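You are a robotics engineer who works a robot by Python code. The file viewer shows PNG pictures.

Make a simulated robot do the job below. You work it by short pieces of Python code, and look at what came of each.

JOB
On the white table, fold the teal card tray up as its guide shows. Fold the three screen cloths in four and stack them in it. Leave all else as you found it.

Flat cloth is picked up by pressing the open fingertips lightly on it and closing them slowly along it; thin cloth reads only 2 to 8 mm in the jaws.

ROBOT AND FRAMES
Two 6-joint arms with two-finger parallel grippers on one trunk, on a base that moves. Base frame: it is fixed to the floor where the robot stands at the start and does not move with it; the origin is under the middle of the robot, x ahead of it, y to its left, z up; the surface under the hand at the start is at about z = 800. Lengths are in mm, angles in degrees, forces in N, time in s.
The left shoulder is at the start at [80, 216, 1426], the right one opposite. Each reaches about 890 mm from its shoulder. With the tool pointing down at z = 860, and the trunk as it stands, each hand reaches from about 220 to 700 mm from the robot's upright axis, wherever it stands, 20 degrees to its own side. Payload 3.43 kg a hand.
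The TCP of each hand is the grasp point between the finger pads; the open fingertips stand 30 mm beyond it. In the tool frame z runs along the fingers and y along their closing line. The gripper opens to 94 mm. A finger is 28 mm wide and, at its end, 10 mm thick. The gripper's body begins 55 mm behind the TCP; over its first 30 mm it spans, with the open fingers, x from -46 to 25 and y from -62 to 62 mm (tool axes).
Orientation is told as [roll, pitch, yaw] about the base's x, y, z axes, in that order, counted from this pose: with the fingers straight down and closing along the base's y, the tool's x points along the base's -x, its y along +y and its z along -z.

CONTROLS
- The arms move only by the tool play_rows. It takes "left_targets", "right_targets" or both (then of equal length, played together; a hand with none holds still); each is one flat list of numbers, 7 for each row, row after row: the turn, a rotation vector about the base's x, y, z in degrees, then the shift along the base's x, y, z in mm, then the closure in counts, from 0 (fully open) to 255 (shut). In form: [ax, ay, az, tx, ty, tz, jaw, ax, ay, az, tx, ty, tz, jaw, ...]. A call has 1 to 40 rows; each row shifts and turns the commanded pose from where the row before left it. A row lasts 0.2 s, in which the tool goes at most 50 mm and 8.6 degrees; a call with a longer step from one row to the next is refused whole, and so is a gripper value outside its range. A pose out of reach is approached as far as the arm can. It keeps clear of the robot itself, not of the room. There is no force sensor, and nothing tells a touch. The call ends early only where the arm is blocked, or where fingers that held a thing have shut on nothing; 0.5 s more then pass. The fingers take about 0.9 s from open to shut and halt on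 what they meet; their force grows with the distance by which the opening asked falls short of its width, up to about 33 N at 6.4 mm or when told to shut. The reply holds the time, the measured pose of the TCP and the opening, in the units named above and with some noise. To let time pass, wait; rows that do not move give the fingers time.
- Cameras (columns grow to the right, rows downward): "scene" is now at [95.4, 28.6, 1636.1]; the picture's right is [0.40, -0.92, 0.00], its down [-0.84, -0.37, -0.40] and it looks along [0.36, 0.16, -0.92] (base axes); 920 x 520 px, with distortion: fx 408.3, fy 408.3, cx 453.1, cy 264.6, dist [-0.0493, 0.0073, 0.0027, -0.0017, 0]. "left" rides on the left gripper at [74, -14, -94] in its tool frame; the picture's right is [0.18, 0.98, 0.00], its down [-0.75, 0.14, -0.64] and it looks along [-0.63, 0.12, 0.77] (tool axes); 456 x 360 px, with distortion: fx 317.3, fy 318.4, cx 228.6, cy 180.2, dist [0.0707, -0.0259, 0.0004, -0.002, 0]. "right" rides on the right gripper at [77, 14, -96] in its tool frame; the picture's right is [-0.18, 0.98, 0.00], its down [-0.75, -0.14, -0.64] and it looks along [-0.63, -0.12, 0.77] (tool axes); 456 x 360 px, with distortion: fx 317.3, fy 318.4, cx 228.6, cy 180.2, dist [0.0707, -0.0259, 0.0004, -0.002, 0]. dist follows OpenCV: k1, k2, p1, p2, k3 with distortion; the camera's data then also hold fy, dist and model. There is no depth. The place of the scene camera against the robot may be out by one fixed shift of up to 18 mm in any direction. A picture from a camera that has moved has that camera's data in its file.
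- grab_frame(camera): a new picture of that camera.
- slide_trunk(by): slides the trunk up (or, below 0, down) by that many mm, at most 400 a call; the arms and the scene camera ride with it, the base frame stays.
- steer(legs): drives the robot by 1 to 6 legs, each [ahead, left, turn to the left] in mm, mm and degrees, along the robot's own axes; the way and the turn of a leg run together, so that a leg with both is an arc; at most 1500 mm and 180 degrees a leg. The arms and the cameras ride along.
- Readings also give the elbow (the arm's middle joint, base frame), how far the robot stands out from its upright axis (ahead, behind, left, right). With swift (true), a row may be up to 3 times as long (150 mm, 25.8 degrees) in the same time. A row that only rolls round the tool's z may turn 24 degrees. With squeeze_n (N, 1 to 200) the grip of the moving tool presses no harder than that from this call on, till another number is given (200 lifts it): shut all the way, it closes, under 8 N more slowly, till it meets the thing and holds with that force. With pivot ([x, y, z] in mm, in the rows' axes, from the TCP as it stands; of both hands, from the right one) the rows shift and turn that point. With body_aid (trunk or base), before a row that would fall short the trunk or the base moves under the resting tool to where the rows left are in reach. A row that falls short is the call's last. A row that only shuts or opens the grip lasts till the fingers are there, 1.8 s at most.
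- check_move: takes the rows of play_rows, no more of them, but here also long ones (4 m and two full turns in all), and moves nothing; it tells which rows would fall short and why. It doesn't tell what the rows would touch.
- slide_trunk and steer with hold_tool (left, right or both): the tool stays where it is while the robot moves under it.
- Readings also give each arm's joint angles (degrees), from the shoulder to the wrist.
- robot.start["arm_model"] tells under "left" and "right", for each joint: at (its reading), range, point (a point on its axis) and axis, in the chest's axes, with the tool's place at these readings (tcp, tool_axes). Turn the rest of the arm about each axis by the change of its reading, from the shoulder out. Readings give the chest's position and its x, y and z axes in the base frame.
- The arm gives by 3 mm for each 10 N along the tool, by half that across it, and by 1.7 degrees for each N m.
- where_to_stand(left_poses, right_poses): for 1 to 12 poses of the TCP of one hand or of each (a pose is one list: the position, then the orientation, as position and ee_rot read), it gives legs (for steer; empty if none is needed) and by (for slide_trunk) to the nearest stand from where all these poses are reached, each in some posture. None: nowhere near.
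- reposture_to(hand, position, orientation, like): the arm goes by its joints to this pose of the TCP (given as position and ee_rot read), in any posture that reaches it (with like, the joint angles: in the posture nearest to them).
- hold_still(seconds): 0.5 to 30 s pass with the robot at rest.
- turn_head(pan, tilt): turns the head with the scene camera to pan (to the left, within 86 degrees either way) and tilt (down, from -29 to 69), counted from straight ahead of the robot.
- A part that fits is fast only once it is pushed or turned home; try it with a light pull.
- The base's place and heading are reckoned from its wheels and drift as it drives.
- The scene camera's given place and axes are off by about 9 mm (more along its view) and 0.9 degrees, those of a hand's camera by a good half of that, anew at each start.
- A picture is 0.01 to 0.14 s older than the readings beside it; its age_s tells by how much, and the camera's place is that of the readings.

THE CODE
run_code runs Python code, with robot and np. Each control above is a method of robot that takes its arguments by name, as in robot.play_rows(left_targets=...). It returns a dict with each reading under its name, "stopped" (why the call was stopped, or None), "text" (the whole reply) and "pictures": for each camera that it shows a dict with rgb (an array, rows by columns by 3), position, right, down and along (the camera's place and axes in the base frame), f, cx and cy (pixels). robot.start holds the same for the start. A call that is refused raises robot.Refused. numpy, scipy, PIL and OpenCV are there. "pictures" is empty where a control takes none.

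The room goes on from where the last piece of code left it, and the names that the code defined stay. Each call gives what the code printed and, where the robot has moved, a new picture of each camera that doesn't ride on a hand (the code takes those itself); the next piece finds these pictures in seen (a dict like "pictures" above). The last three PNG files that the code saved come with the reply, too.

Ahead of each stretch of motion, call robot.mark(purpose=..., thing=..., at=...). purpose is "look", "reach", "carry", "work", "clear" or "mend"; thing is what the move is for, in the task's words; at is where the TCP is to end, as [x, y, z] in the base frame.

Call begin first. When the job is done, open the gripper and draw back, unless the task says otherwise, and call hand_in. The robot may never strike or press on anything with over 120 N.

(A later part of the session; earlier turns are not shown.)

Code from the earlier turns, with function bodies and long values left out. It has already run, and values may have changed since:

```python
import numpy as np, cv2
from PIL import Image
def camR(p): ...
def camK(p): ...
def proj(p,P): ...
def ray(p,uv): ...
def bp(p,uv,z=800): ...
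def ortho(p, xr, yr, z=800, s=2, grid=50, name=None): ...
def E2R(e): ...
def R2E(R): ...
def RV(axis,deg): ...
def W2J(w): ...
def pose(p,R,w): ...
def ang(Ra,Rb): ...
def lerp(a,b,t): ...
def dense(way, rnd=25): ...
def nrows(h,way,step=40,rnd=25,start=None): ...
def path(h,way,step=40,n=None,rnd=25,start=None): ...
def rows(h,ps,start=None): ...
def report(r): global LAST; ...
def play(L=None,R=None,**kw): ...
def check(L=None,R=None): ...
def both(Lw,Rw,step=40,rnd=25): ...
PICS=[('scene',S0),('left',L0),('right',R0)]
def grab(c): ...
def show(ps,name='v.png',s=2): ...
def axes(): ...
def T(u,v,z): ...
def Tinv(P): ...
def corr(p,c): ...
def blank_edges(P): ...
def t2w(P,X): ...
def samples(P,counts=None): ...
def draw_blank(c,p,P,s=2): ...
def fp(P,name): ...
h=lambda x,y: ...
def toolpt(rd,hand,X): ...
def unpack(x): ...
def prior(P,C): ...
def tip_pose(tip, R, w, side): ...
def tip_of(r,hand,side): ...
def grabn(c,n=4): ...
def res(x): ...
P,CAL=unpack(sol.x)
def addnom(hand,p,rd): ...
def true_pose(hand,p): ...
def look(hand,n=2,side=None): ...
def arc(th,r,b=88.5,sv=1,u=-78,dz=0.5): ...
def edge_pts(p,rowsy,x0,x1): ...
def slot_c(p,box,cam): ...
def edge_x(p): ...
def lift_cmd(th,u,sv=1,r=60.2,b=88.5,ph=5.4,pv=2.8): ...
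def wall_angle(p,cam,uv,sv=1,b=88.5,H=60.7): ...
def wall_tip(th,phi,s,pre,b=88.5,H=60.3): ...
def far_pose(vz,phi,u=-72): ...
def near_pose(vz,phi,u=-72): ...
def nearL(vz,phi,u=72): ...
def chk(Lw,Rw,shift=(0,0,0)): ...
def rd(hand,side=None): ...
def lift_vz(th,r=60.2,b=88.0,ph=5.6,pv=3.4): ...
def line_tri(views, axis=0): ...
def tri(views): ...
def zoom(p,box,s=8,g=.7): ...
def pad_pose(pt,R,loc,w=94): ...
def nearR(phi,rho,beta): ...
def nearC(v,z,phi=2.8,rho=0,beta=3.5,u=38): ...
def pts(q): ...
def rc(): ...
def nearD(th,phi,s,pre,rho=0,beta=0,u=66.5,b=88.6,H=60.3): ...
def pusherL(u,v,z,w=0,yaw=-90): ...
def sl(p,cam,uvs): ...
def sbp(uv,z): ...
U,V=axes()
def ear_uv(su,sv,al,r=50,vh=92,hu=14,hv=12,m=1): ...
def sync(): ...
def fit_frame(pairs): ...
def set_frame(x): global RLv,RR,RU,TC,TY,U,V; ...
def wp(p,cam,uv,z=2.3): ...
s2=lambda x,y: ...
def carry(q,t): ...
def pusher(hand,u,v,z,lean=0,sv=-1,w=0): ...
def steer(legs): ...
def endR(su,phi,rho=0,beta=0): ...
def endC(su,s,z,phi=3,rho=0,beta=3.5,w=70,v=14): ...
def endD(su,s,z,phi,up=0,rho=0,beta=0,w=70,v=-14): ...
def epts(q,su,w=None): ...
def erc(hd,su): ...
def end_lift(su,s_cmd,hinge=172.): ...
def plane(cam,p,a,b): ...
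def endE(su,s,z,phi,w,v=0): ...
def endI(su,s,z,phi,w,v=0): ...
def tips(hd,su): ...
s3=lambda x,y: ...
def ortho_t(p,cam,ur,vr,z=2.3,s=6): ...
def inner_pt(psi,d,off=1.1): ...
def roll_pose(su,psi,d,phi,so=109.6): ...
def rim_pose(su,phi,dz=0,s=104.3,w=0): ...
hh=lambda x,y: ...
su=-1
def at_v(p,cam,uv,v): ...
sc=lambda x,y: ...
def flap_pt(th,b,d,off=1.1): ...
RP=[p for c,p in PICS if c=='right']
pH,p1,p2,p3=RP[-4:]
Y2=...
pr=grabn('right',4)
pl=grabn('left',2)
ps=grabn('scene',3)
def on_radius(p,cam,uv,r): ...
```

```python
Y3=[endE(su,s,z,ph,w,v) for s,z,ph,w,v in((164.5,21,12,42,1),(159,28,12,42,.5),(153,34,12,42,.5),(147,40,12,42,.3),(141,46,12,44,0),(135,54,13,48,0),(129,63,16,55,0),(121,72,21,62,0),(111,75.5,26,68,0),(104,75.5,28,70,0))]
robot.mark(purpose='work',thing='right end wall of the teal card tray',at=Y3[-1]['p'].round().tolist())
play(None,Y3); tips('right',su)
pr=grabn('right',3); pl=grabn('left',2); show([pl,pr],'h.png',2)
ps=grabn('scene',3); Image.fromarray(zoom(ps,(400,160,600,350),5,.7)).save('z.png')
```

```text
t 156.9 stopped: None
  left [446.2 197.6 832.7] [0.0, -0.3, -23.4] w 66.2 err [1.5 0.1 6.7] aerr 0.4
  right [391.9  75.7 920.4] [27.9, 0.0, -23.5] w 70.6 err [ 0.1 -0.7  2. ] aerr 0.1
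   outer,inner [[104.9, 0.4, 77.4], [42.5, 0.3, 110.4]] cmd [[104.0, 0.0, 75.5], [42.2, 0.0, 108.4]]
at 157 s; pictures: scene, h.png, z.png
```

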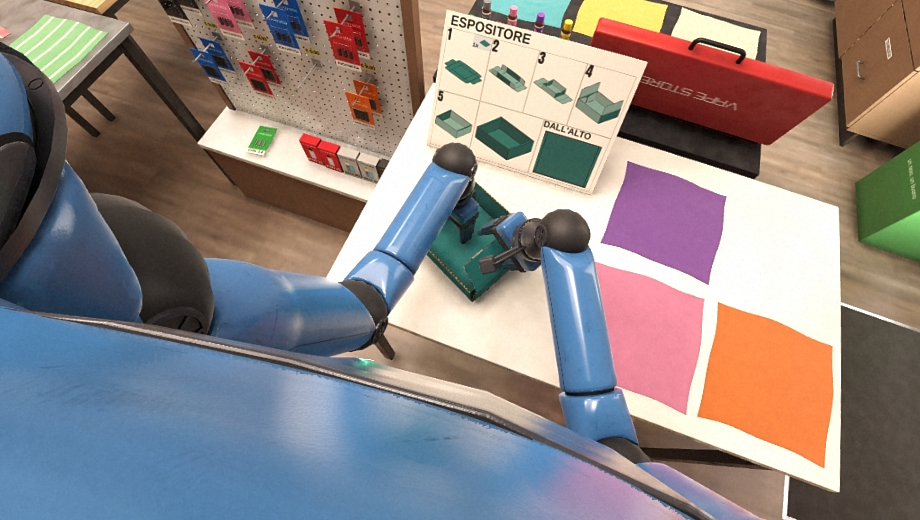

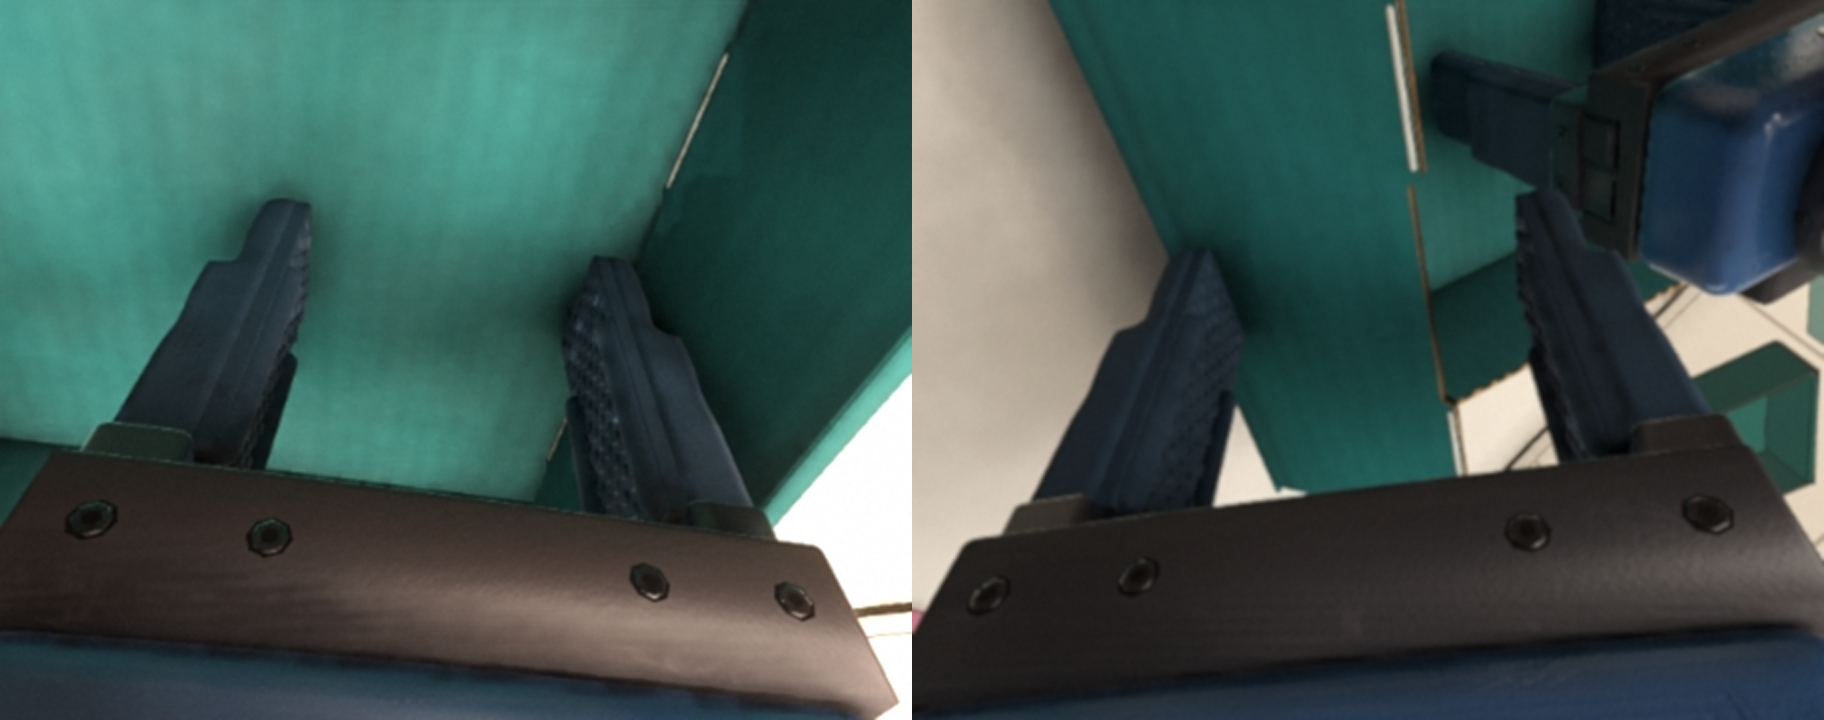

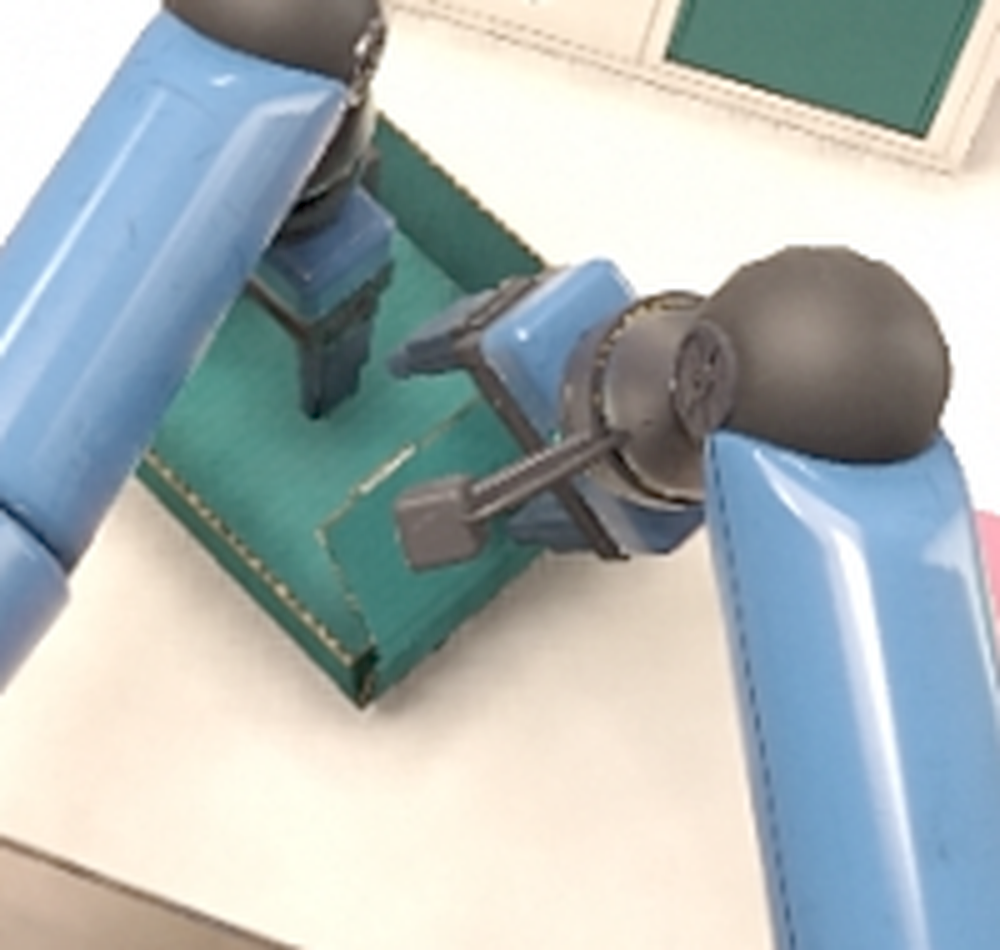

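```python
e1=at_v(pr,'right',hh(1412,186),-28); e2=at_v(pr,'right',hh(1444,400),28); print(e1,e2)
E=np.array([-(e1[0]+e2[0])/2,(e1[2]+e2[2])/2]); O=np.array([104.9,77.4]); print(E,np.linalg.norm(E-O),np.degrees(np.arctan2(*(E-O)[::-1])))
print('rim far',at_v(pr,'right',hh(1281,488),87))
print([inner_pt(*a).round(1).tolist() for a in((114,10),(124,15),(136,19),(147,22),(153,24))])
```

```text
[-69.7 -28.  116.6] [-70.3  28.  117.8]
[ 70.  117.2] 52.93439335630474 131.2470189184716
rim far [-111.1   87.    64.3]
[[103.4, 80.7], [98.3, 84.0], [92.2, 84.7], [86.6, 83.3], [83.2, 82.1]]
at 157 s; pictures: none, as the robot has not moved
```

```python
A=[endE(su,*inner_pt(psi,d),ph,w) for psi,d,ph,w in((130,11,32,68),(137,15.5,37,62),(144,19.5,42,56),(150,22,45,48),(153,23,45,38),(154,24,45,27),(154,23.5,45,18),(154,23,44,18))]
B=[endE(su,*inner_pt(155,23),37,18),endE(su,*inner_pt(155,23),29,18)]+[endI(su,*inner_pt(psi,d),ph,w) for psi,d,ph,w in((161,41,21,18),(164,42,14,26),(166,43,8,40),(168,43,6,55),(171,42,6,66),(175,41.5,7,68))]
robot.mark(purpose='work',thing='right inner wall of the teal card tray',at=B[-1]['p'].round().tolist())
play(None,A+B); tips('right',su)
pr=grabn('right',3); pl=grabn('left',2); show([pl,pr],'h.png',2)
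ps=grabn('scene',3); Image.fromarray(zoom(ps,(400,160,600,350),5,.7)).save('z.png')
```

```text
t 160.5 stopped: None
  left [446.2 197.5 832.7] [0.0, -0.3, -23.4] w 66.2 err [1.5 0.  6.7] aerr 0.4
  right [387.6  65.1 901. ] [6.9, 0.0, -23.6] w 66.2 err [ 0.6 -0.3  1.3] aerr 0.1
   outer,inner [[128.4, 0.7, 67.2], [62.7, 0.7, 75.2]] cmd [[129.2, -0.0, 65.8], [61.7, -0.0, 74.0]]
at 160 s; pictures: scene, h.png, z.png
```

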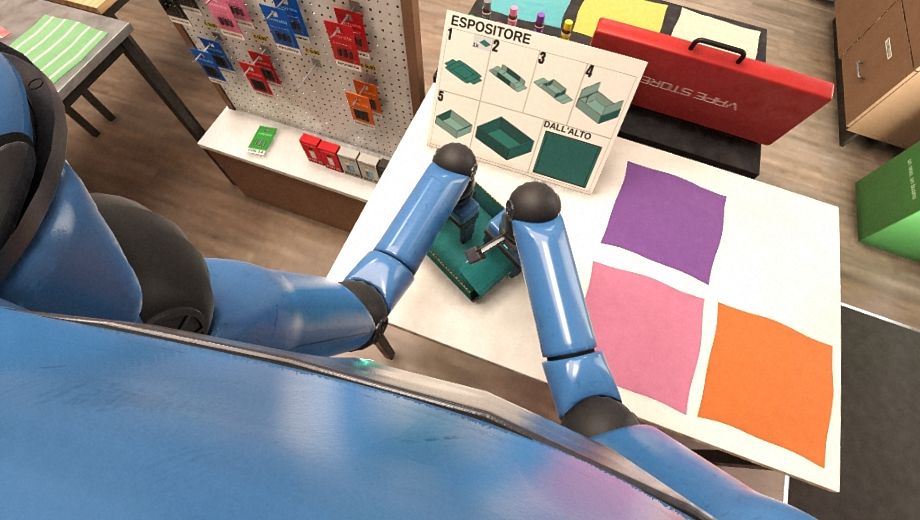

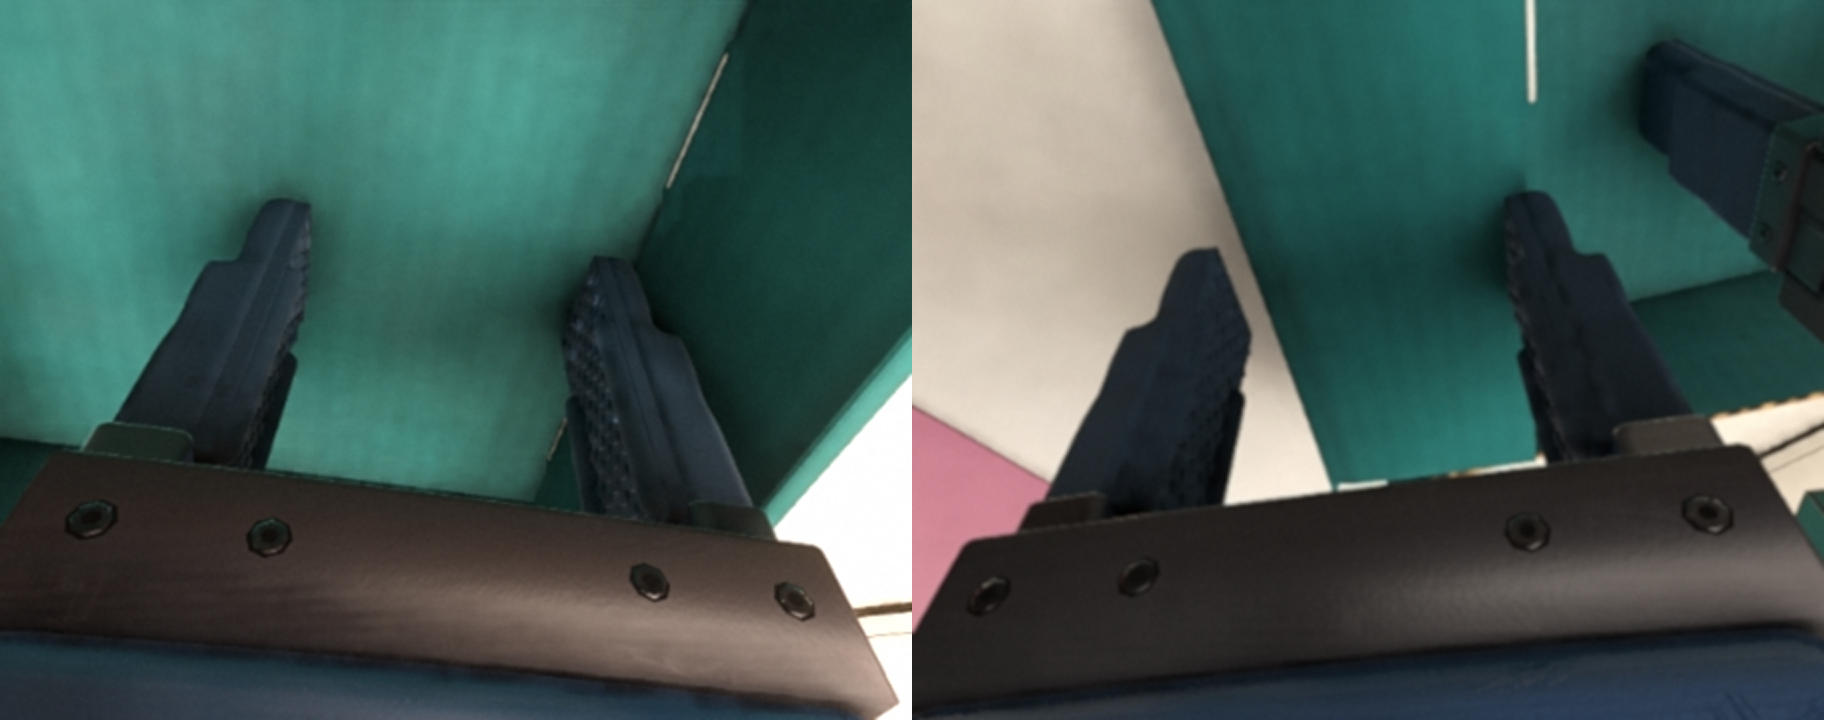

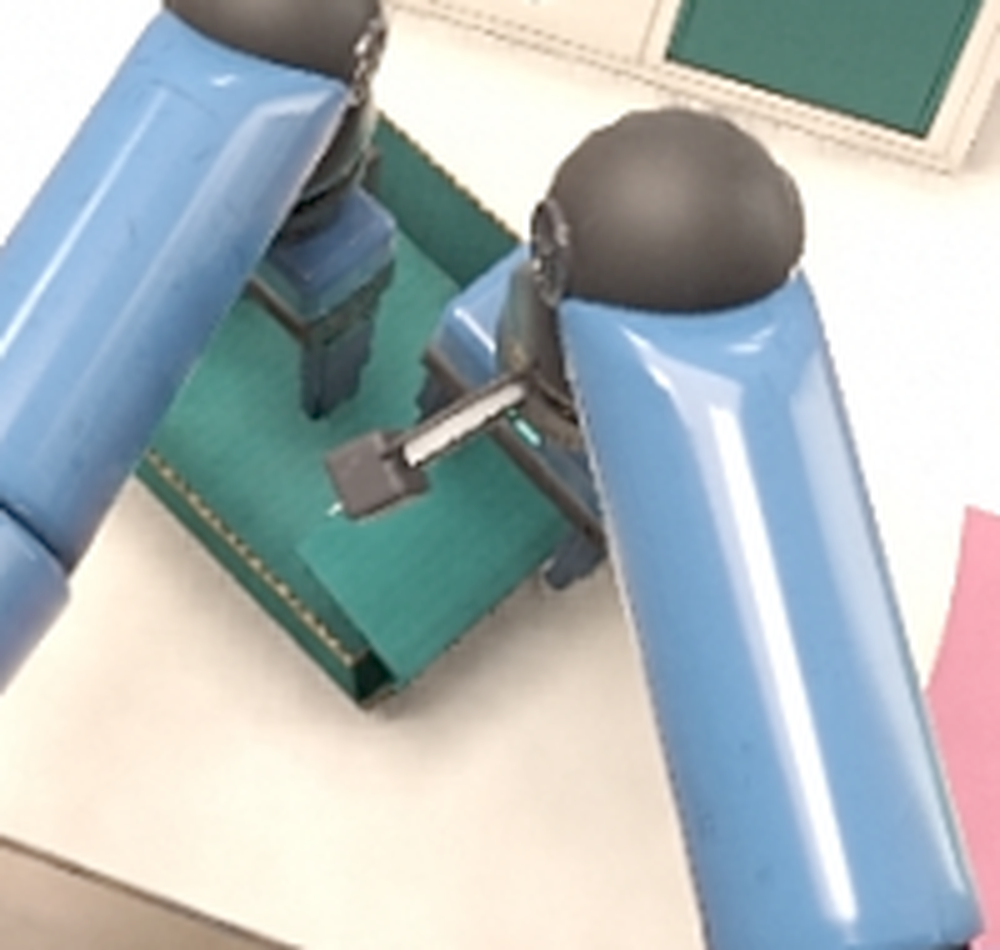

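```python
print('bead',at_v(pr,'right',hh(1532,101),-32))
for z in(62,66,70): print(z,'rim',np.round(Tinv(wp(pr,'right',hh(1152,0),z)),1),np.round(Tinv(wp(pr,'right',hh(1332,490),z)),1))
for z in (72,75,78): print(z,'bead',np.round(Tinv(wp(pr,'right',hh(1532,101),z)),1),'far corner',np.round(Tinv(wp(pr,'right',hh(1538,455),z)),1))
```

```text
bead [-55.4 -32.   75.9]
62 rim [-124.2  -61.8   62. ] [-123.7   88.7   62. ]
66 rim [-123.4  -62.4   66. ] [-122.9   83.9   66. ]
70 rim [-122.6  -62.9   70. ] [-122.1   79.2   70. ]
72 bead [-54.2 -30.5  72. ] far corner [-54.7  81.6  72. ]
75 bead [-55.1 -31.7  75. ] far corner [-55.6  77.9  75. ]
78 bead [-56.  -32.8  78. ] far corner [-56.5  74.2  78. ]
at 160 s; pictures: none, as the robot has not moved
```

```python
C=[endI(su,*a) for a in((62.7,70.5,11,66),(64.5,67.5,13,61),(66.5,65,13,54),(67,61,12,48),(66.5,55,10,45))]+[roll_pose(su,*a) for a in((209,41,8,111),(217,41.5,6,110.5),(225,41.5,4,110.5))]
play(None,C); tips('right',su)
pr=grabn('right',3); pl=grabn('left',2); show([pl,pr],'h.png',2)
ps=grabn('scene',3); Image.fromarray(zoom(ps,(400,160,600,350),5,.7)).save('z.png')
```

```text
t 162.6 stopped: None
  left [446.2 197.4 832.7] [0.0, -0.3, -23.4] w 66.2 err [ 1.5 -0.1  6.7] aerr 0.4
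  right [390.6  71.9 869.9] [4.1, 0.1, -23.5] w 40.0 err [1.1 0.7 3.3] aerr 0.2
   outer,inner [[109.5, 0.7, 38.5], [69.6, 0.6, 41.4]] cmd [[110.5, 0.0, 35.3], [70.9, -0.0, 38.1]]
at 163 s; pictures: scene, h.png, z.png
```

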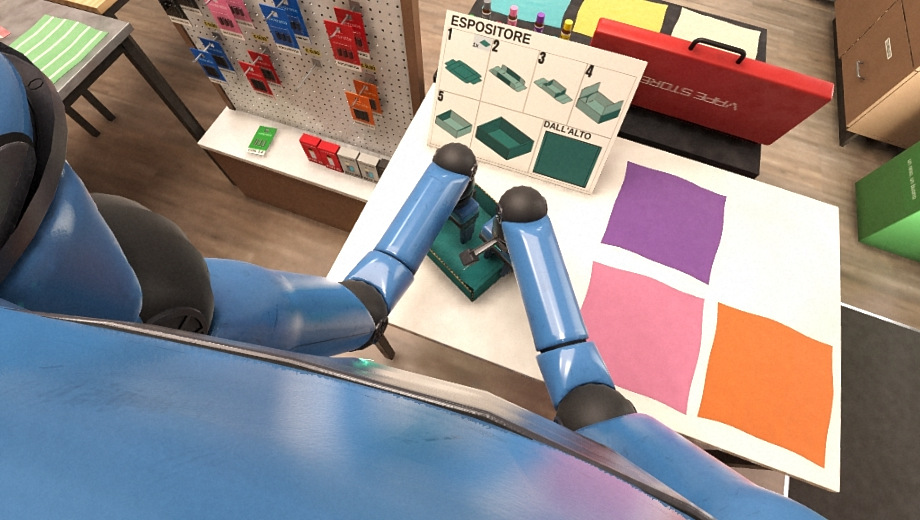

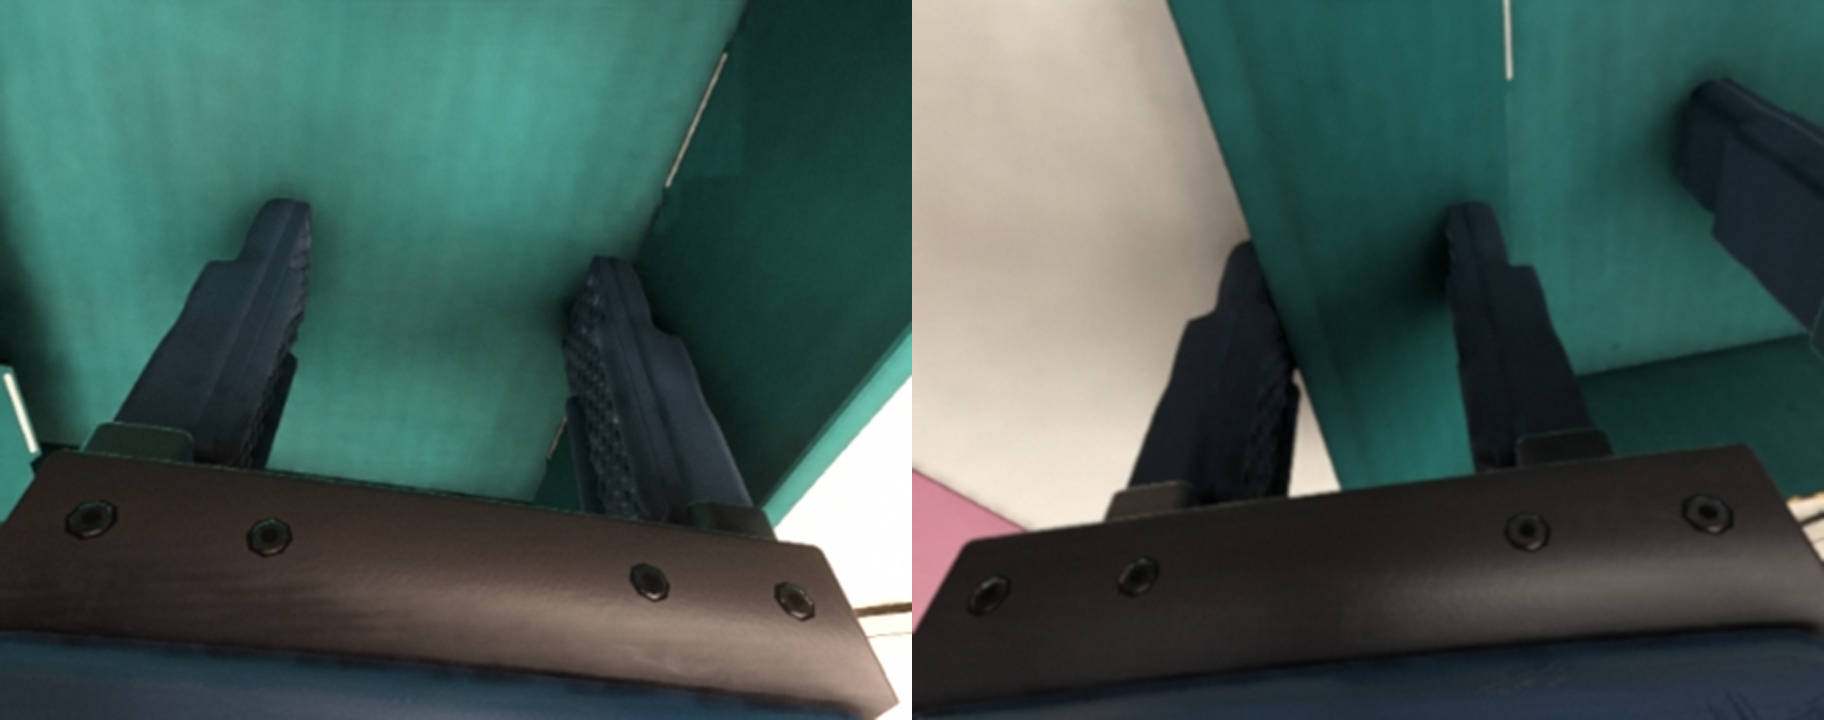

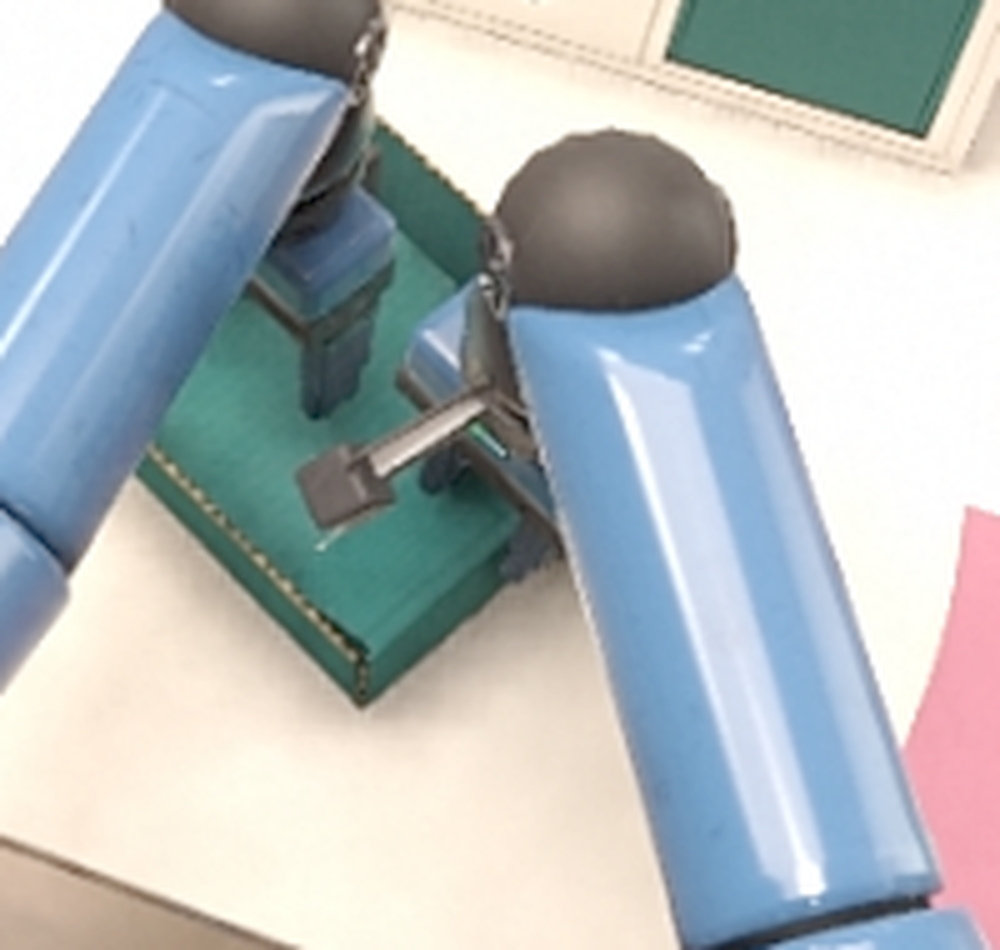

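```python
E=[endI(su,*a) for a in((74.7,35.6,3,37),(80,32.3,2,32),(85.4,30.6,1,27),(90.6,29.6,0,22.5),(95,30,-1,19),(98.7,31.2,-2,15.5),(101.5,32,-2,15.5),(103.5,32,-2,15.5))]
robot.mark(purpose='work',thing='right inner wall of the teal card tray',at=E[-1]['p'].round().tolist())
play(None,E); tips('right',su)
pr=grabn('right',6); pl=grabn('left',2); show([pl,pr],'h.png',2)
Image.fromarray(zoom(pr,(130,0,330,150),7,.5)).save('z.png')
```

```text
t 165.1 stopped: None
  left [445.9 196.6 832.7] [-0.1, -0.3, -23.4] w 66.2 err [ 1.2 -0.9  6.7] aerr 0.4
  right [385.4  58.8 865.3] [-0.3, 0.1, -23.3] w 18.7 err [2.8 3.5 3. ] aerr 1.7
   outer,inner [[115.3, 1.2, 35.3], [96.6, 1.1, 35.3]] cmd [[119.0, -0.0, 32.5], [103.5, -0.0, 32.0]]
at 165 s; pictures: scene, h.png, z.png
```

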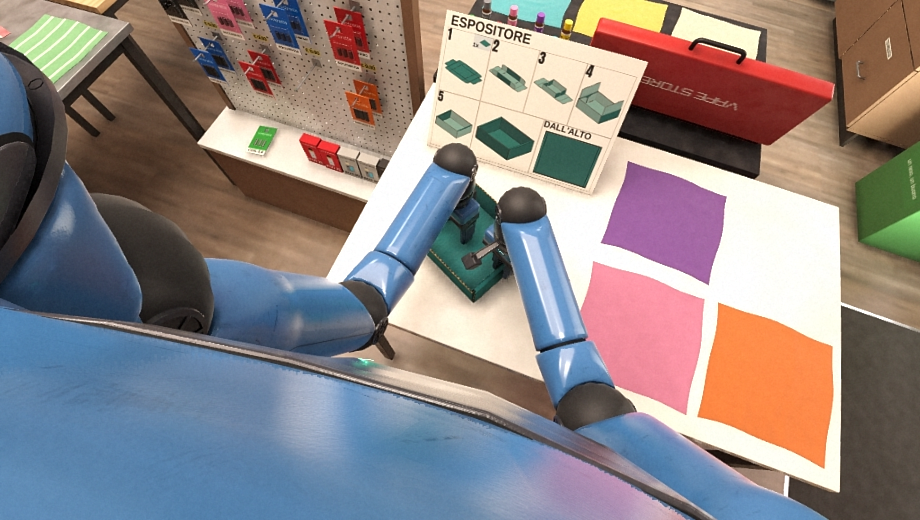

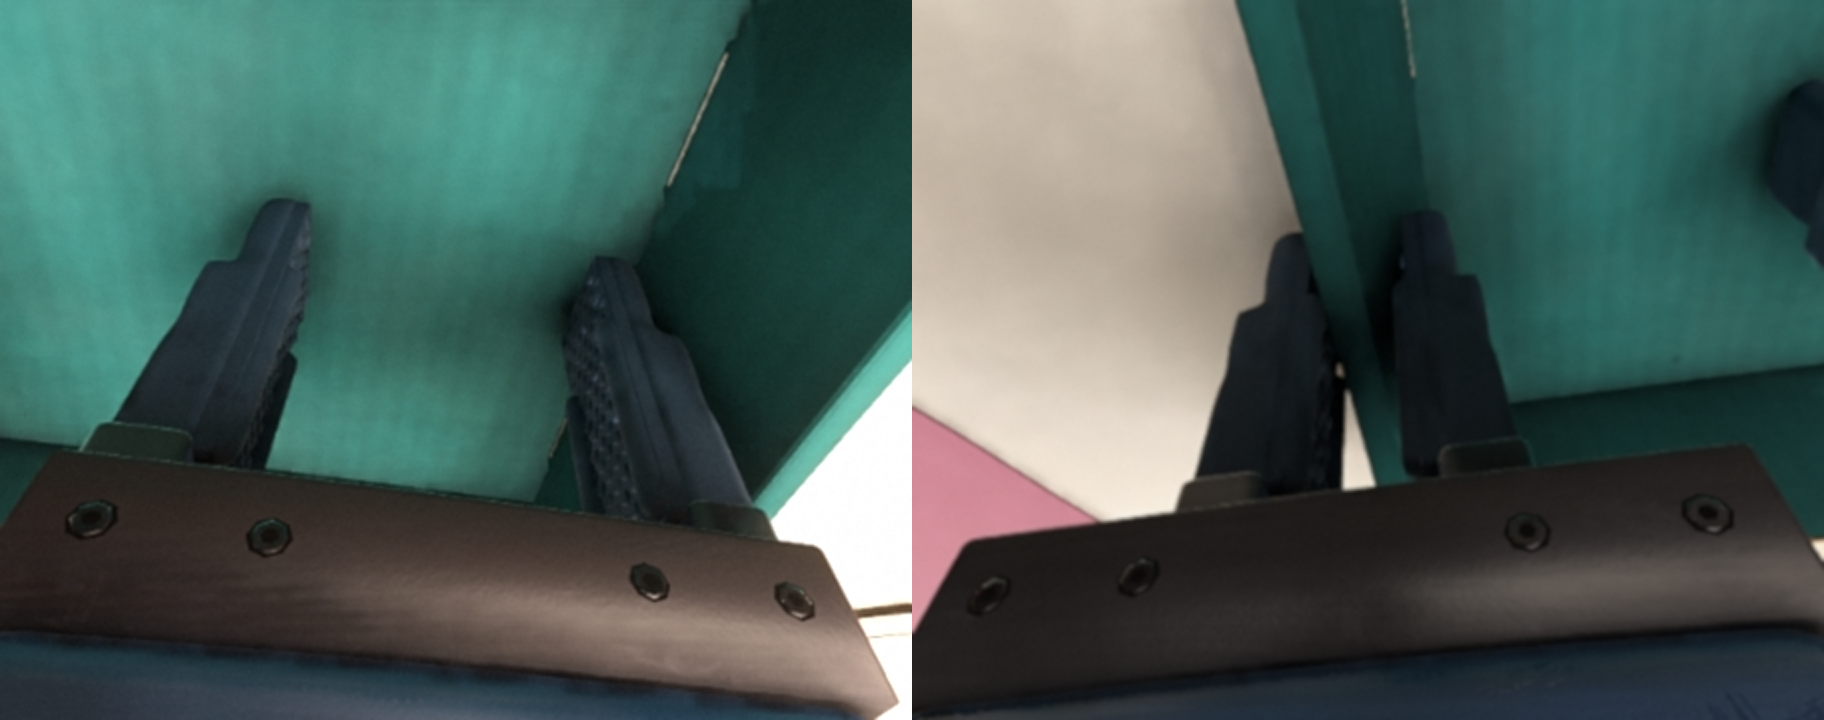

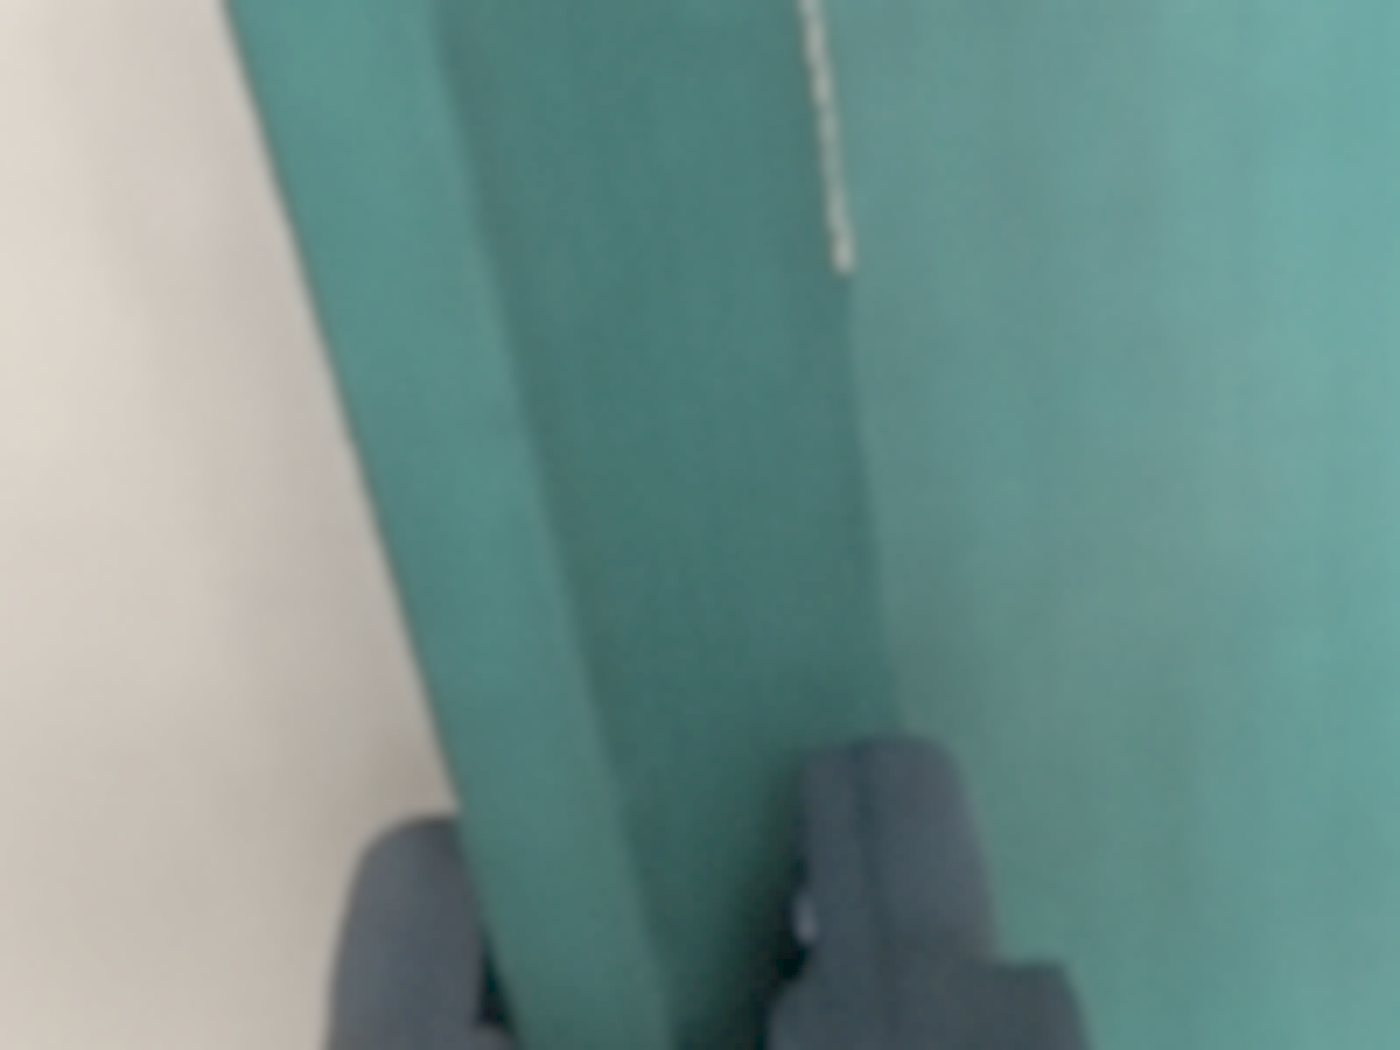

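```python
zz=lambda x,y:(130+(x+.5)/7-.5,(y+.5)/7-.5)
print('bead',np.round(Tinv(wp(pr,'right',zz(845,268),4.2)),1),np.round(Tinv(wp(pr,'right',zz(808,0),4.2)),1),'edge',np.round(Tinv(wp(pr,'right',zz(890,650),5.5)),1))
for z in (62,64,66,68): print(z,'rim outer',np.round(Tinv(wp(pr,'right',zz(225,0),z)),1),np.round(Tinv(wp(pr,'right',zz(455,800),z)),1),'inner',np.round(Tinv(wp(pr,'right',zz(437,0),z)),1),np.round(Tinv(wp(pr,'right',zz(660,1000),z)),1))
q=corr(pr,CAL['right']); print(np.round(Tinv(q['position']),1))
# left camera sees the right wall?
print('left bead',sl(pl,'left',[h(667,187),h(726,55)]))
```

```text
bead [-88.7 -31.6   4.2] [-88.9 -48.    4.2] edge [-89.   -4.    5.5]
62 rim outer [-113.1  -63.8   62. ] [-113.   -26.4   62. ] inner [-104.4  -62.3   62. ] [-104.6  -12.1   62. ]
64 rim outer [-112.6  -64.1   64. ] [-112.5  -27.4   64. ] inner [-104.1  -62.7   64. ] [-104.3  -13.4   64. ]
66 rim outer [-112.2  -64.5   66. ] [-112.1  -28.5   66. ] inner [-103.8  -63.    66. ] [-104.1  -14.7   66. ]
68 rim outer [-111.8  -64.8   68. ] [-111.6  -29.5   68. ] inner [-103.5  -63.4   68. ] [-103.8  -16.    68. ]
[-89.4 -80.9 168.4]
left bead [[88.6, -30.9], [88.6, -58.3]]
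at 165 s; pictures: none, as the robot has not moved
```

```python
E2=[endI(su,*a) for a in((103.5,35,-2,15.5),(104.5,37.5,-2.5,15.5),(106,39,-3,15.5))]
play(None,E2); tips('right',su)
pr=grabn('right',6); pl=grabn('left',2); show([pl,pr],'h.png',2)
Image.fromarray(zoom(pr,(130,0,330,150),7,.5)).save('z.png')
```

```text
t 166.2 stopped: None
  left [445.7 195.1 833.4] [-0.7, -0.3, -23.6] w 66.2 err [ 1.  -2.4  7.4] aerr 0.8
  right [384.6  57.2 869.1] [-2.0, 0.0, -23.4] w 17.3 err [ 2.8  3.7 -0.3] aerr 1.0
   outer,inner [[117.3, 1.1, 39.4], [100.0, 1.1, 38.8]] cmd [[121.5, 0.0, 39.8], [106.0, 0.0, 39.0]]
at 166 s; pictures: scene, h.png, z.png
```

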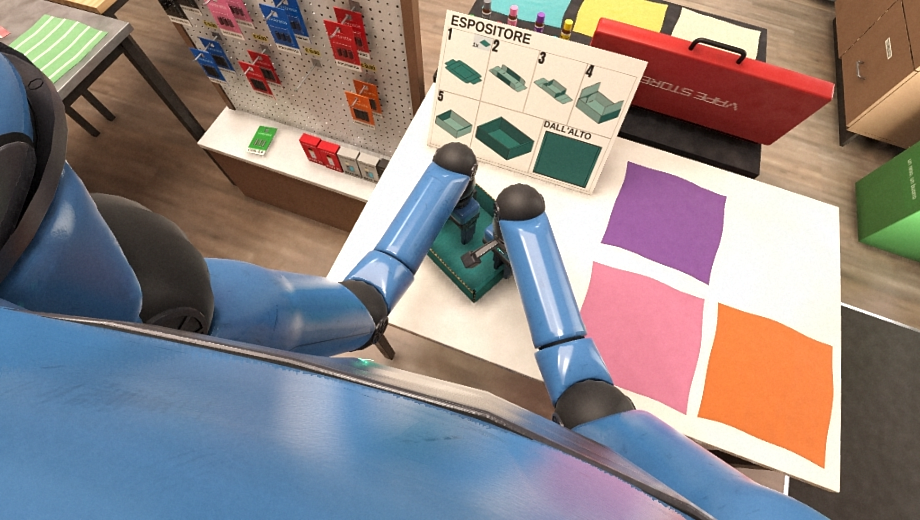

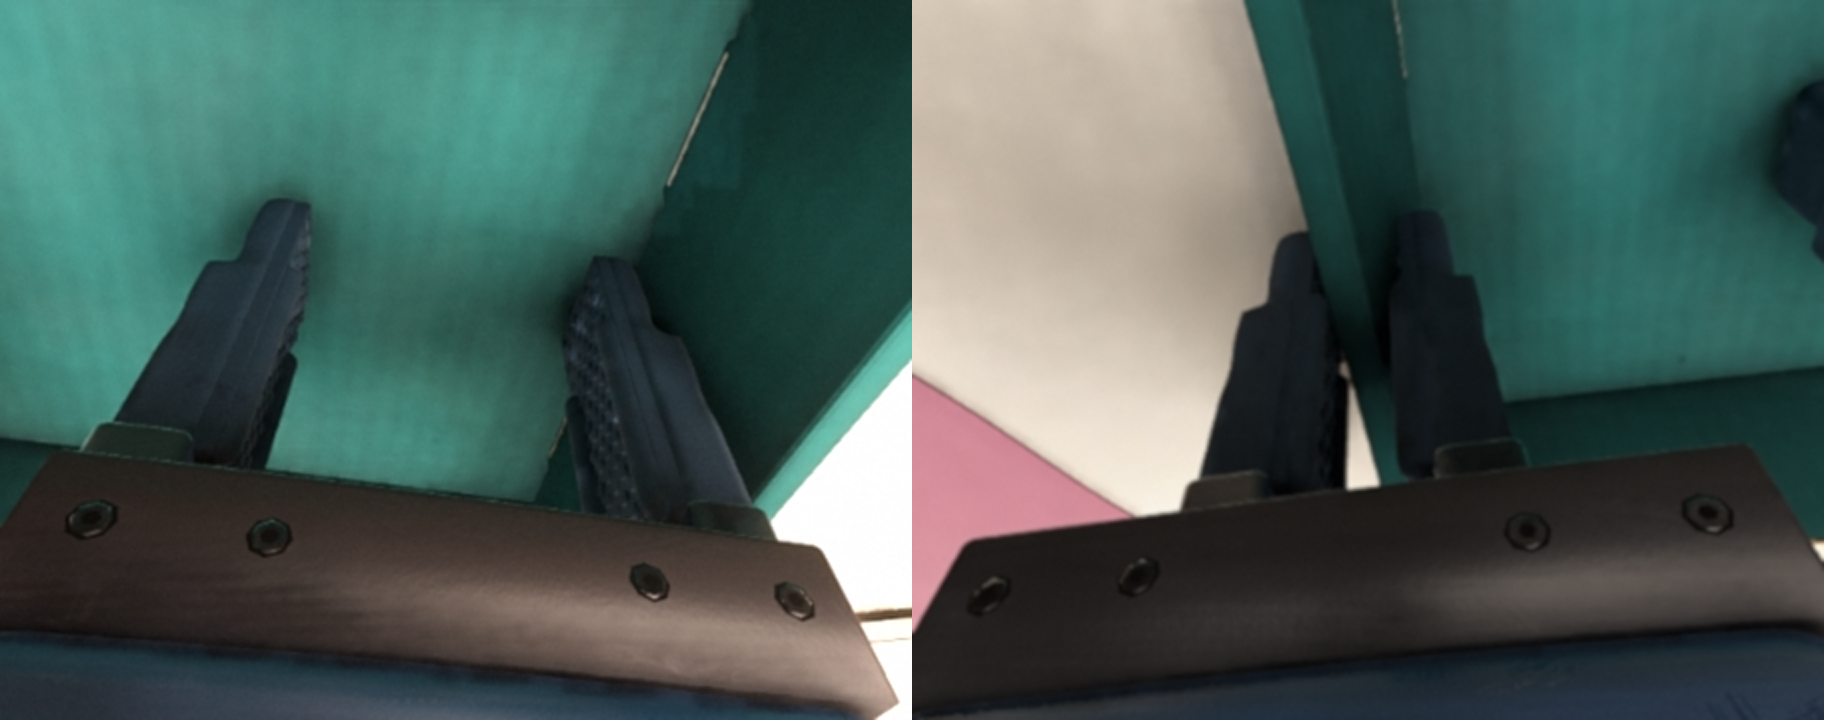

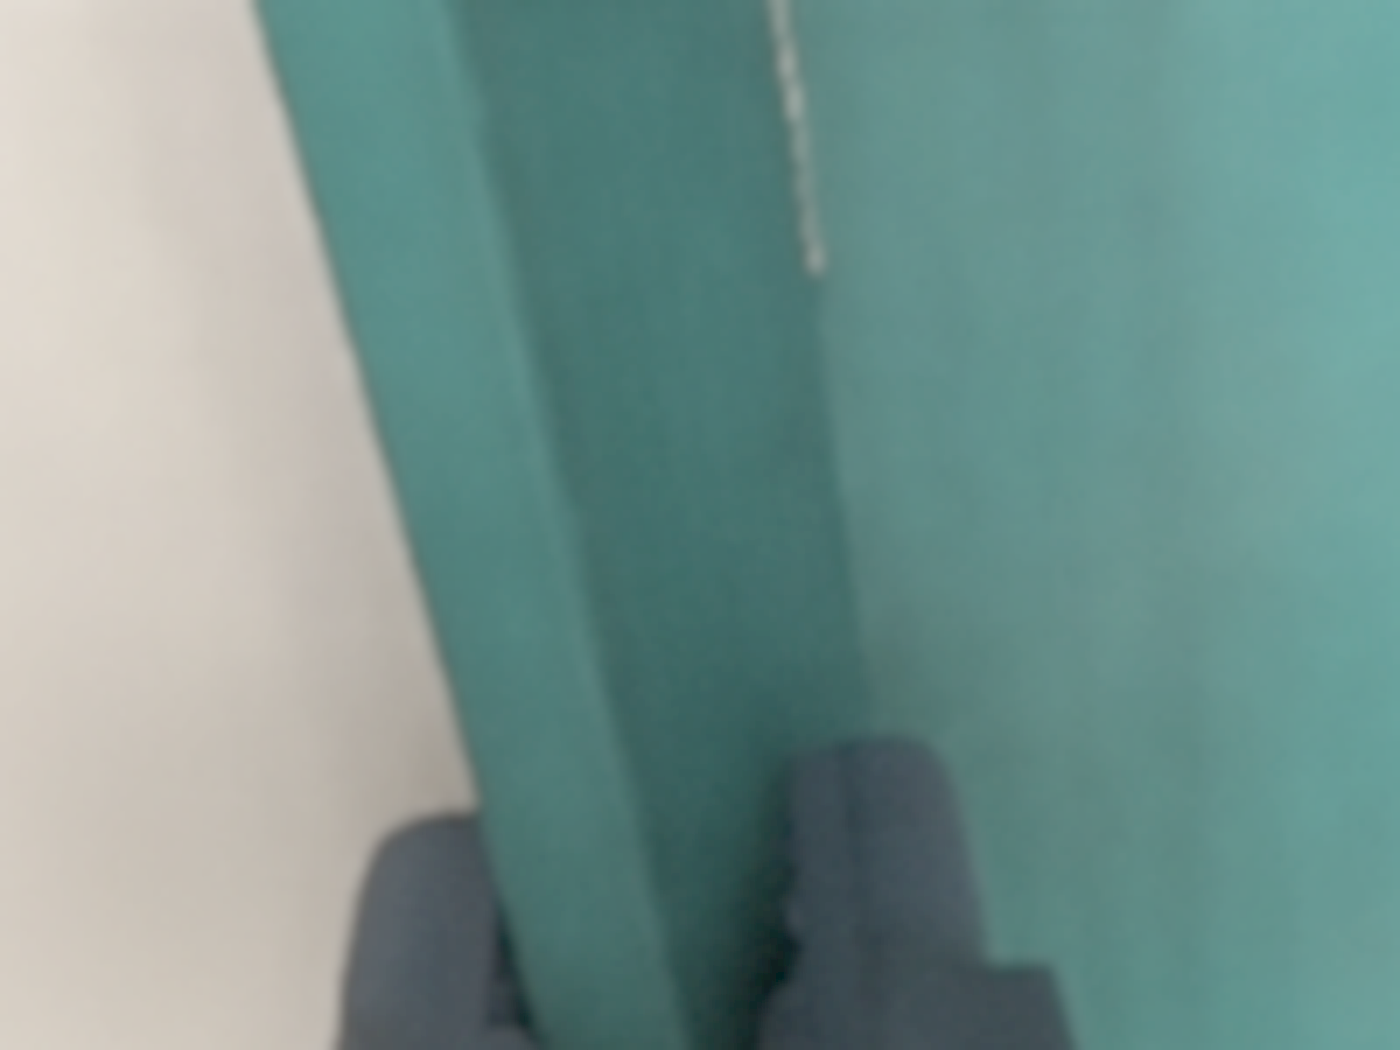

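```python
E3=[endI(su,101,36,-3,12),pad_pose(T(su*107,0,35),endR(su,-3),(0,0,30),0)]
E3.append(E3[-1])
play(None,E3); robot.hold_still(seconds=0.5) if False else None
tips('right',su)
pr=grabn('right',6); pl=grabn('left',2); show([pl,pr],'h.png',2)
Image.fromarray(zoom(pr,(130,0,330,150),7,.5)).save('z.png')
```

```text
t 167.4 stopped: None
  left [446.  195.8 832.8] [0.0, -0.4, -23.5] w 65.9 err [ 1.3 -1.7  6.8] aerr 0.4
  right [384.6  57.3 868.3] [-3.4, -0.1, -23.6] w 10.8 err [ 0.1 -2.3  3.3] aerr 0.4
   outer,inner [[114.7, 1.1, 38.7], [103.9, 1.1, 38.0]] cmd [[107.0, 0.0, 35.0], [107.0, 0.0, 35.0]]
at 167 s; pictures: scene, h.png, z.png
```

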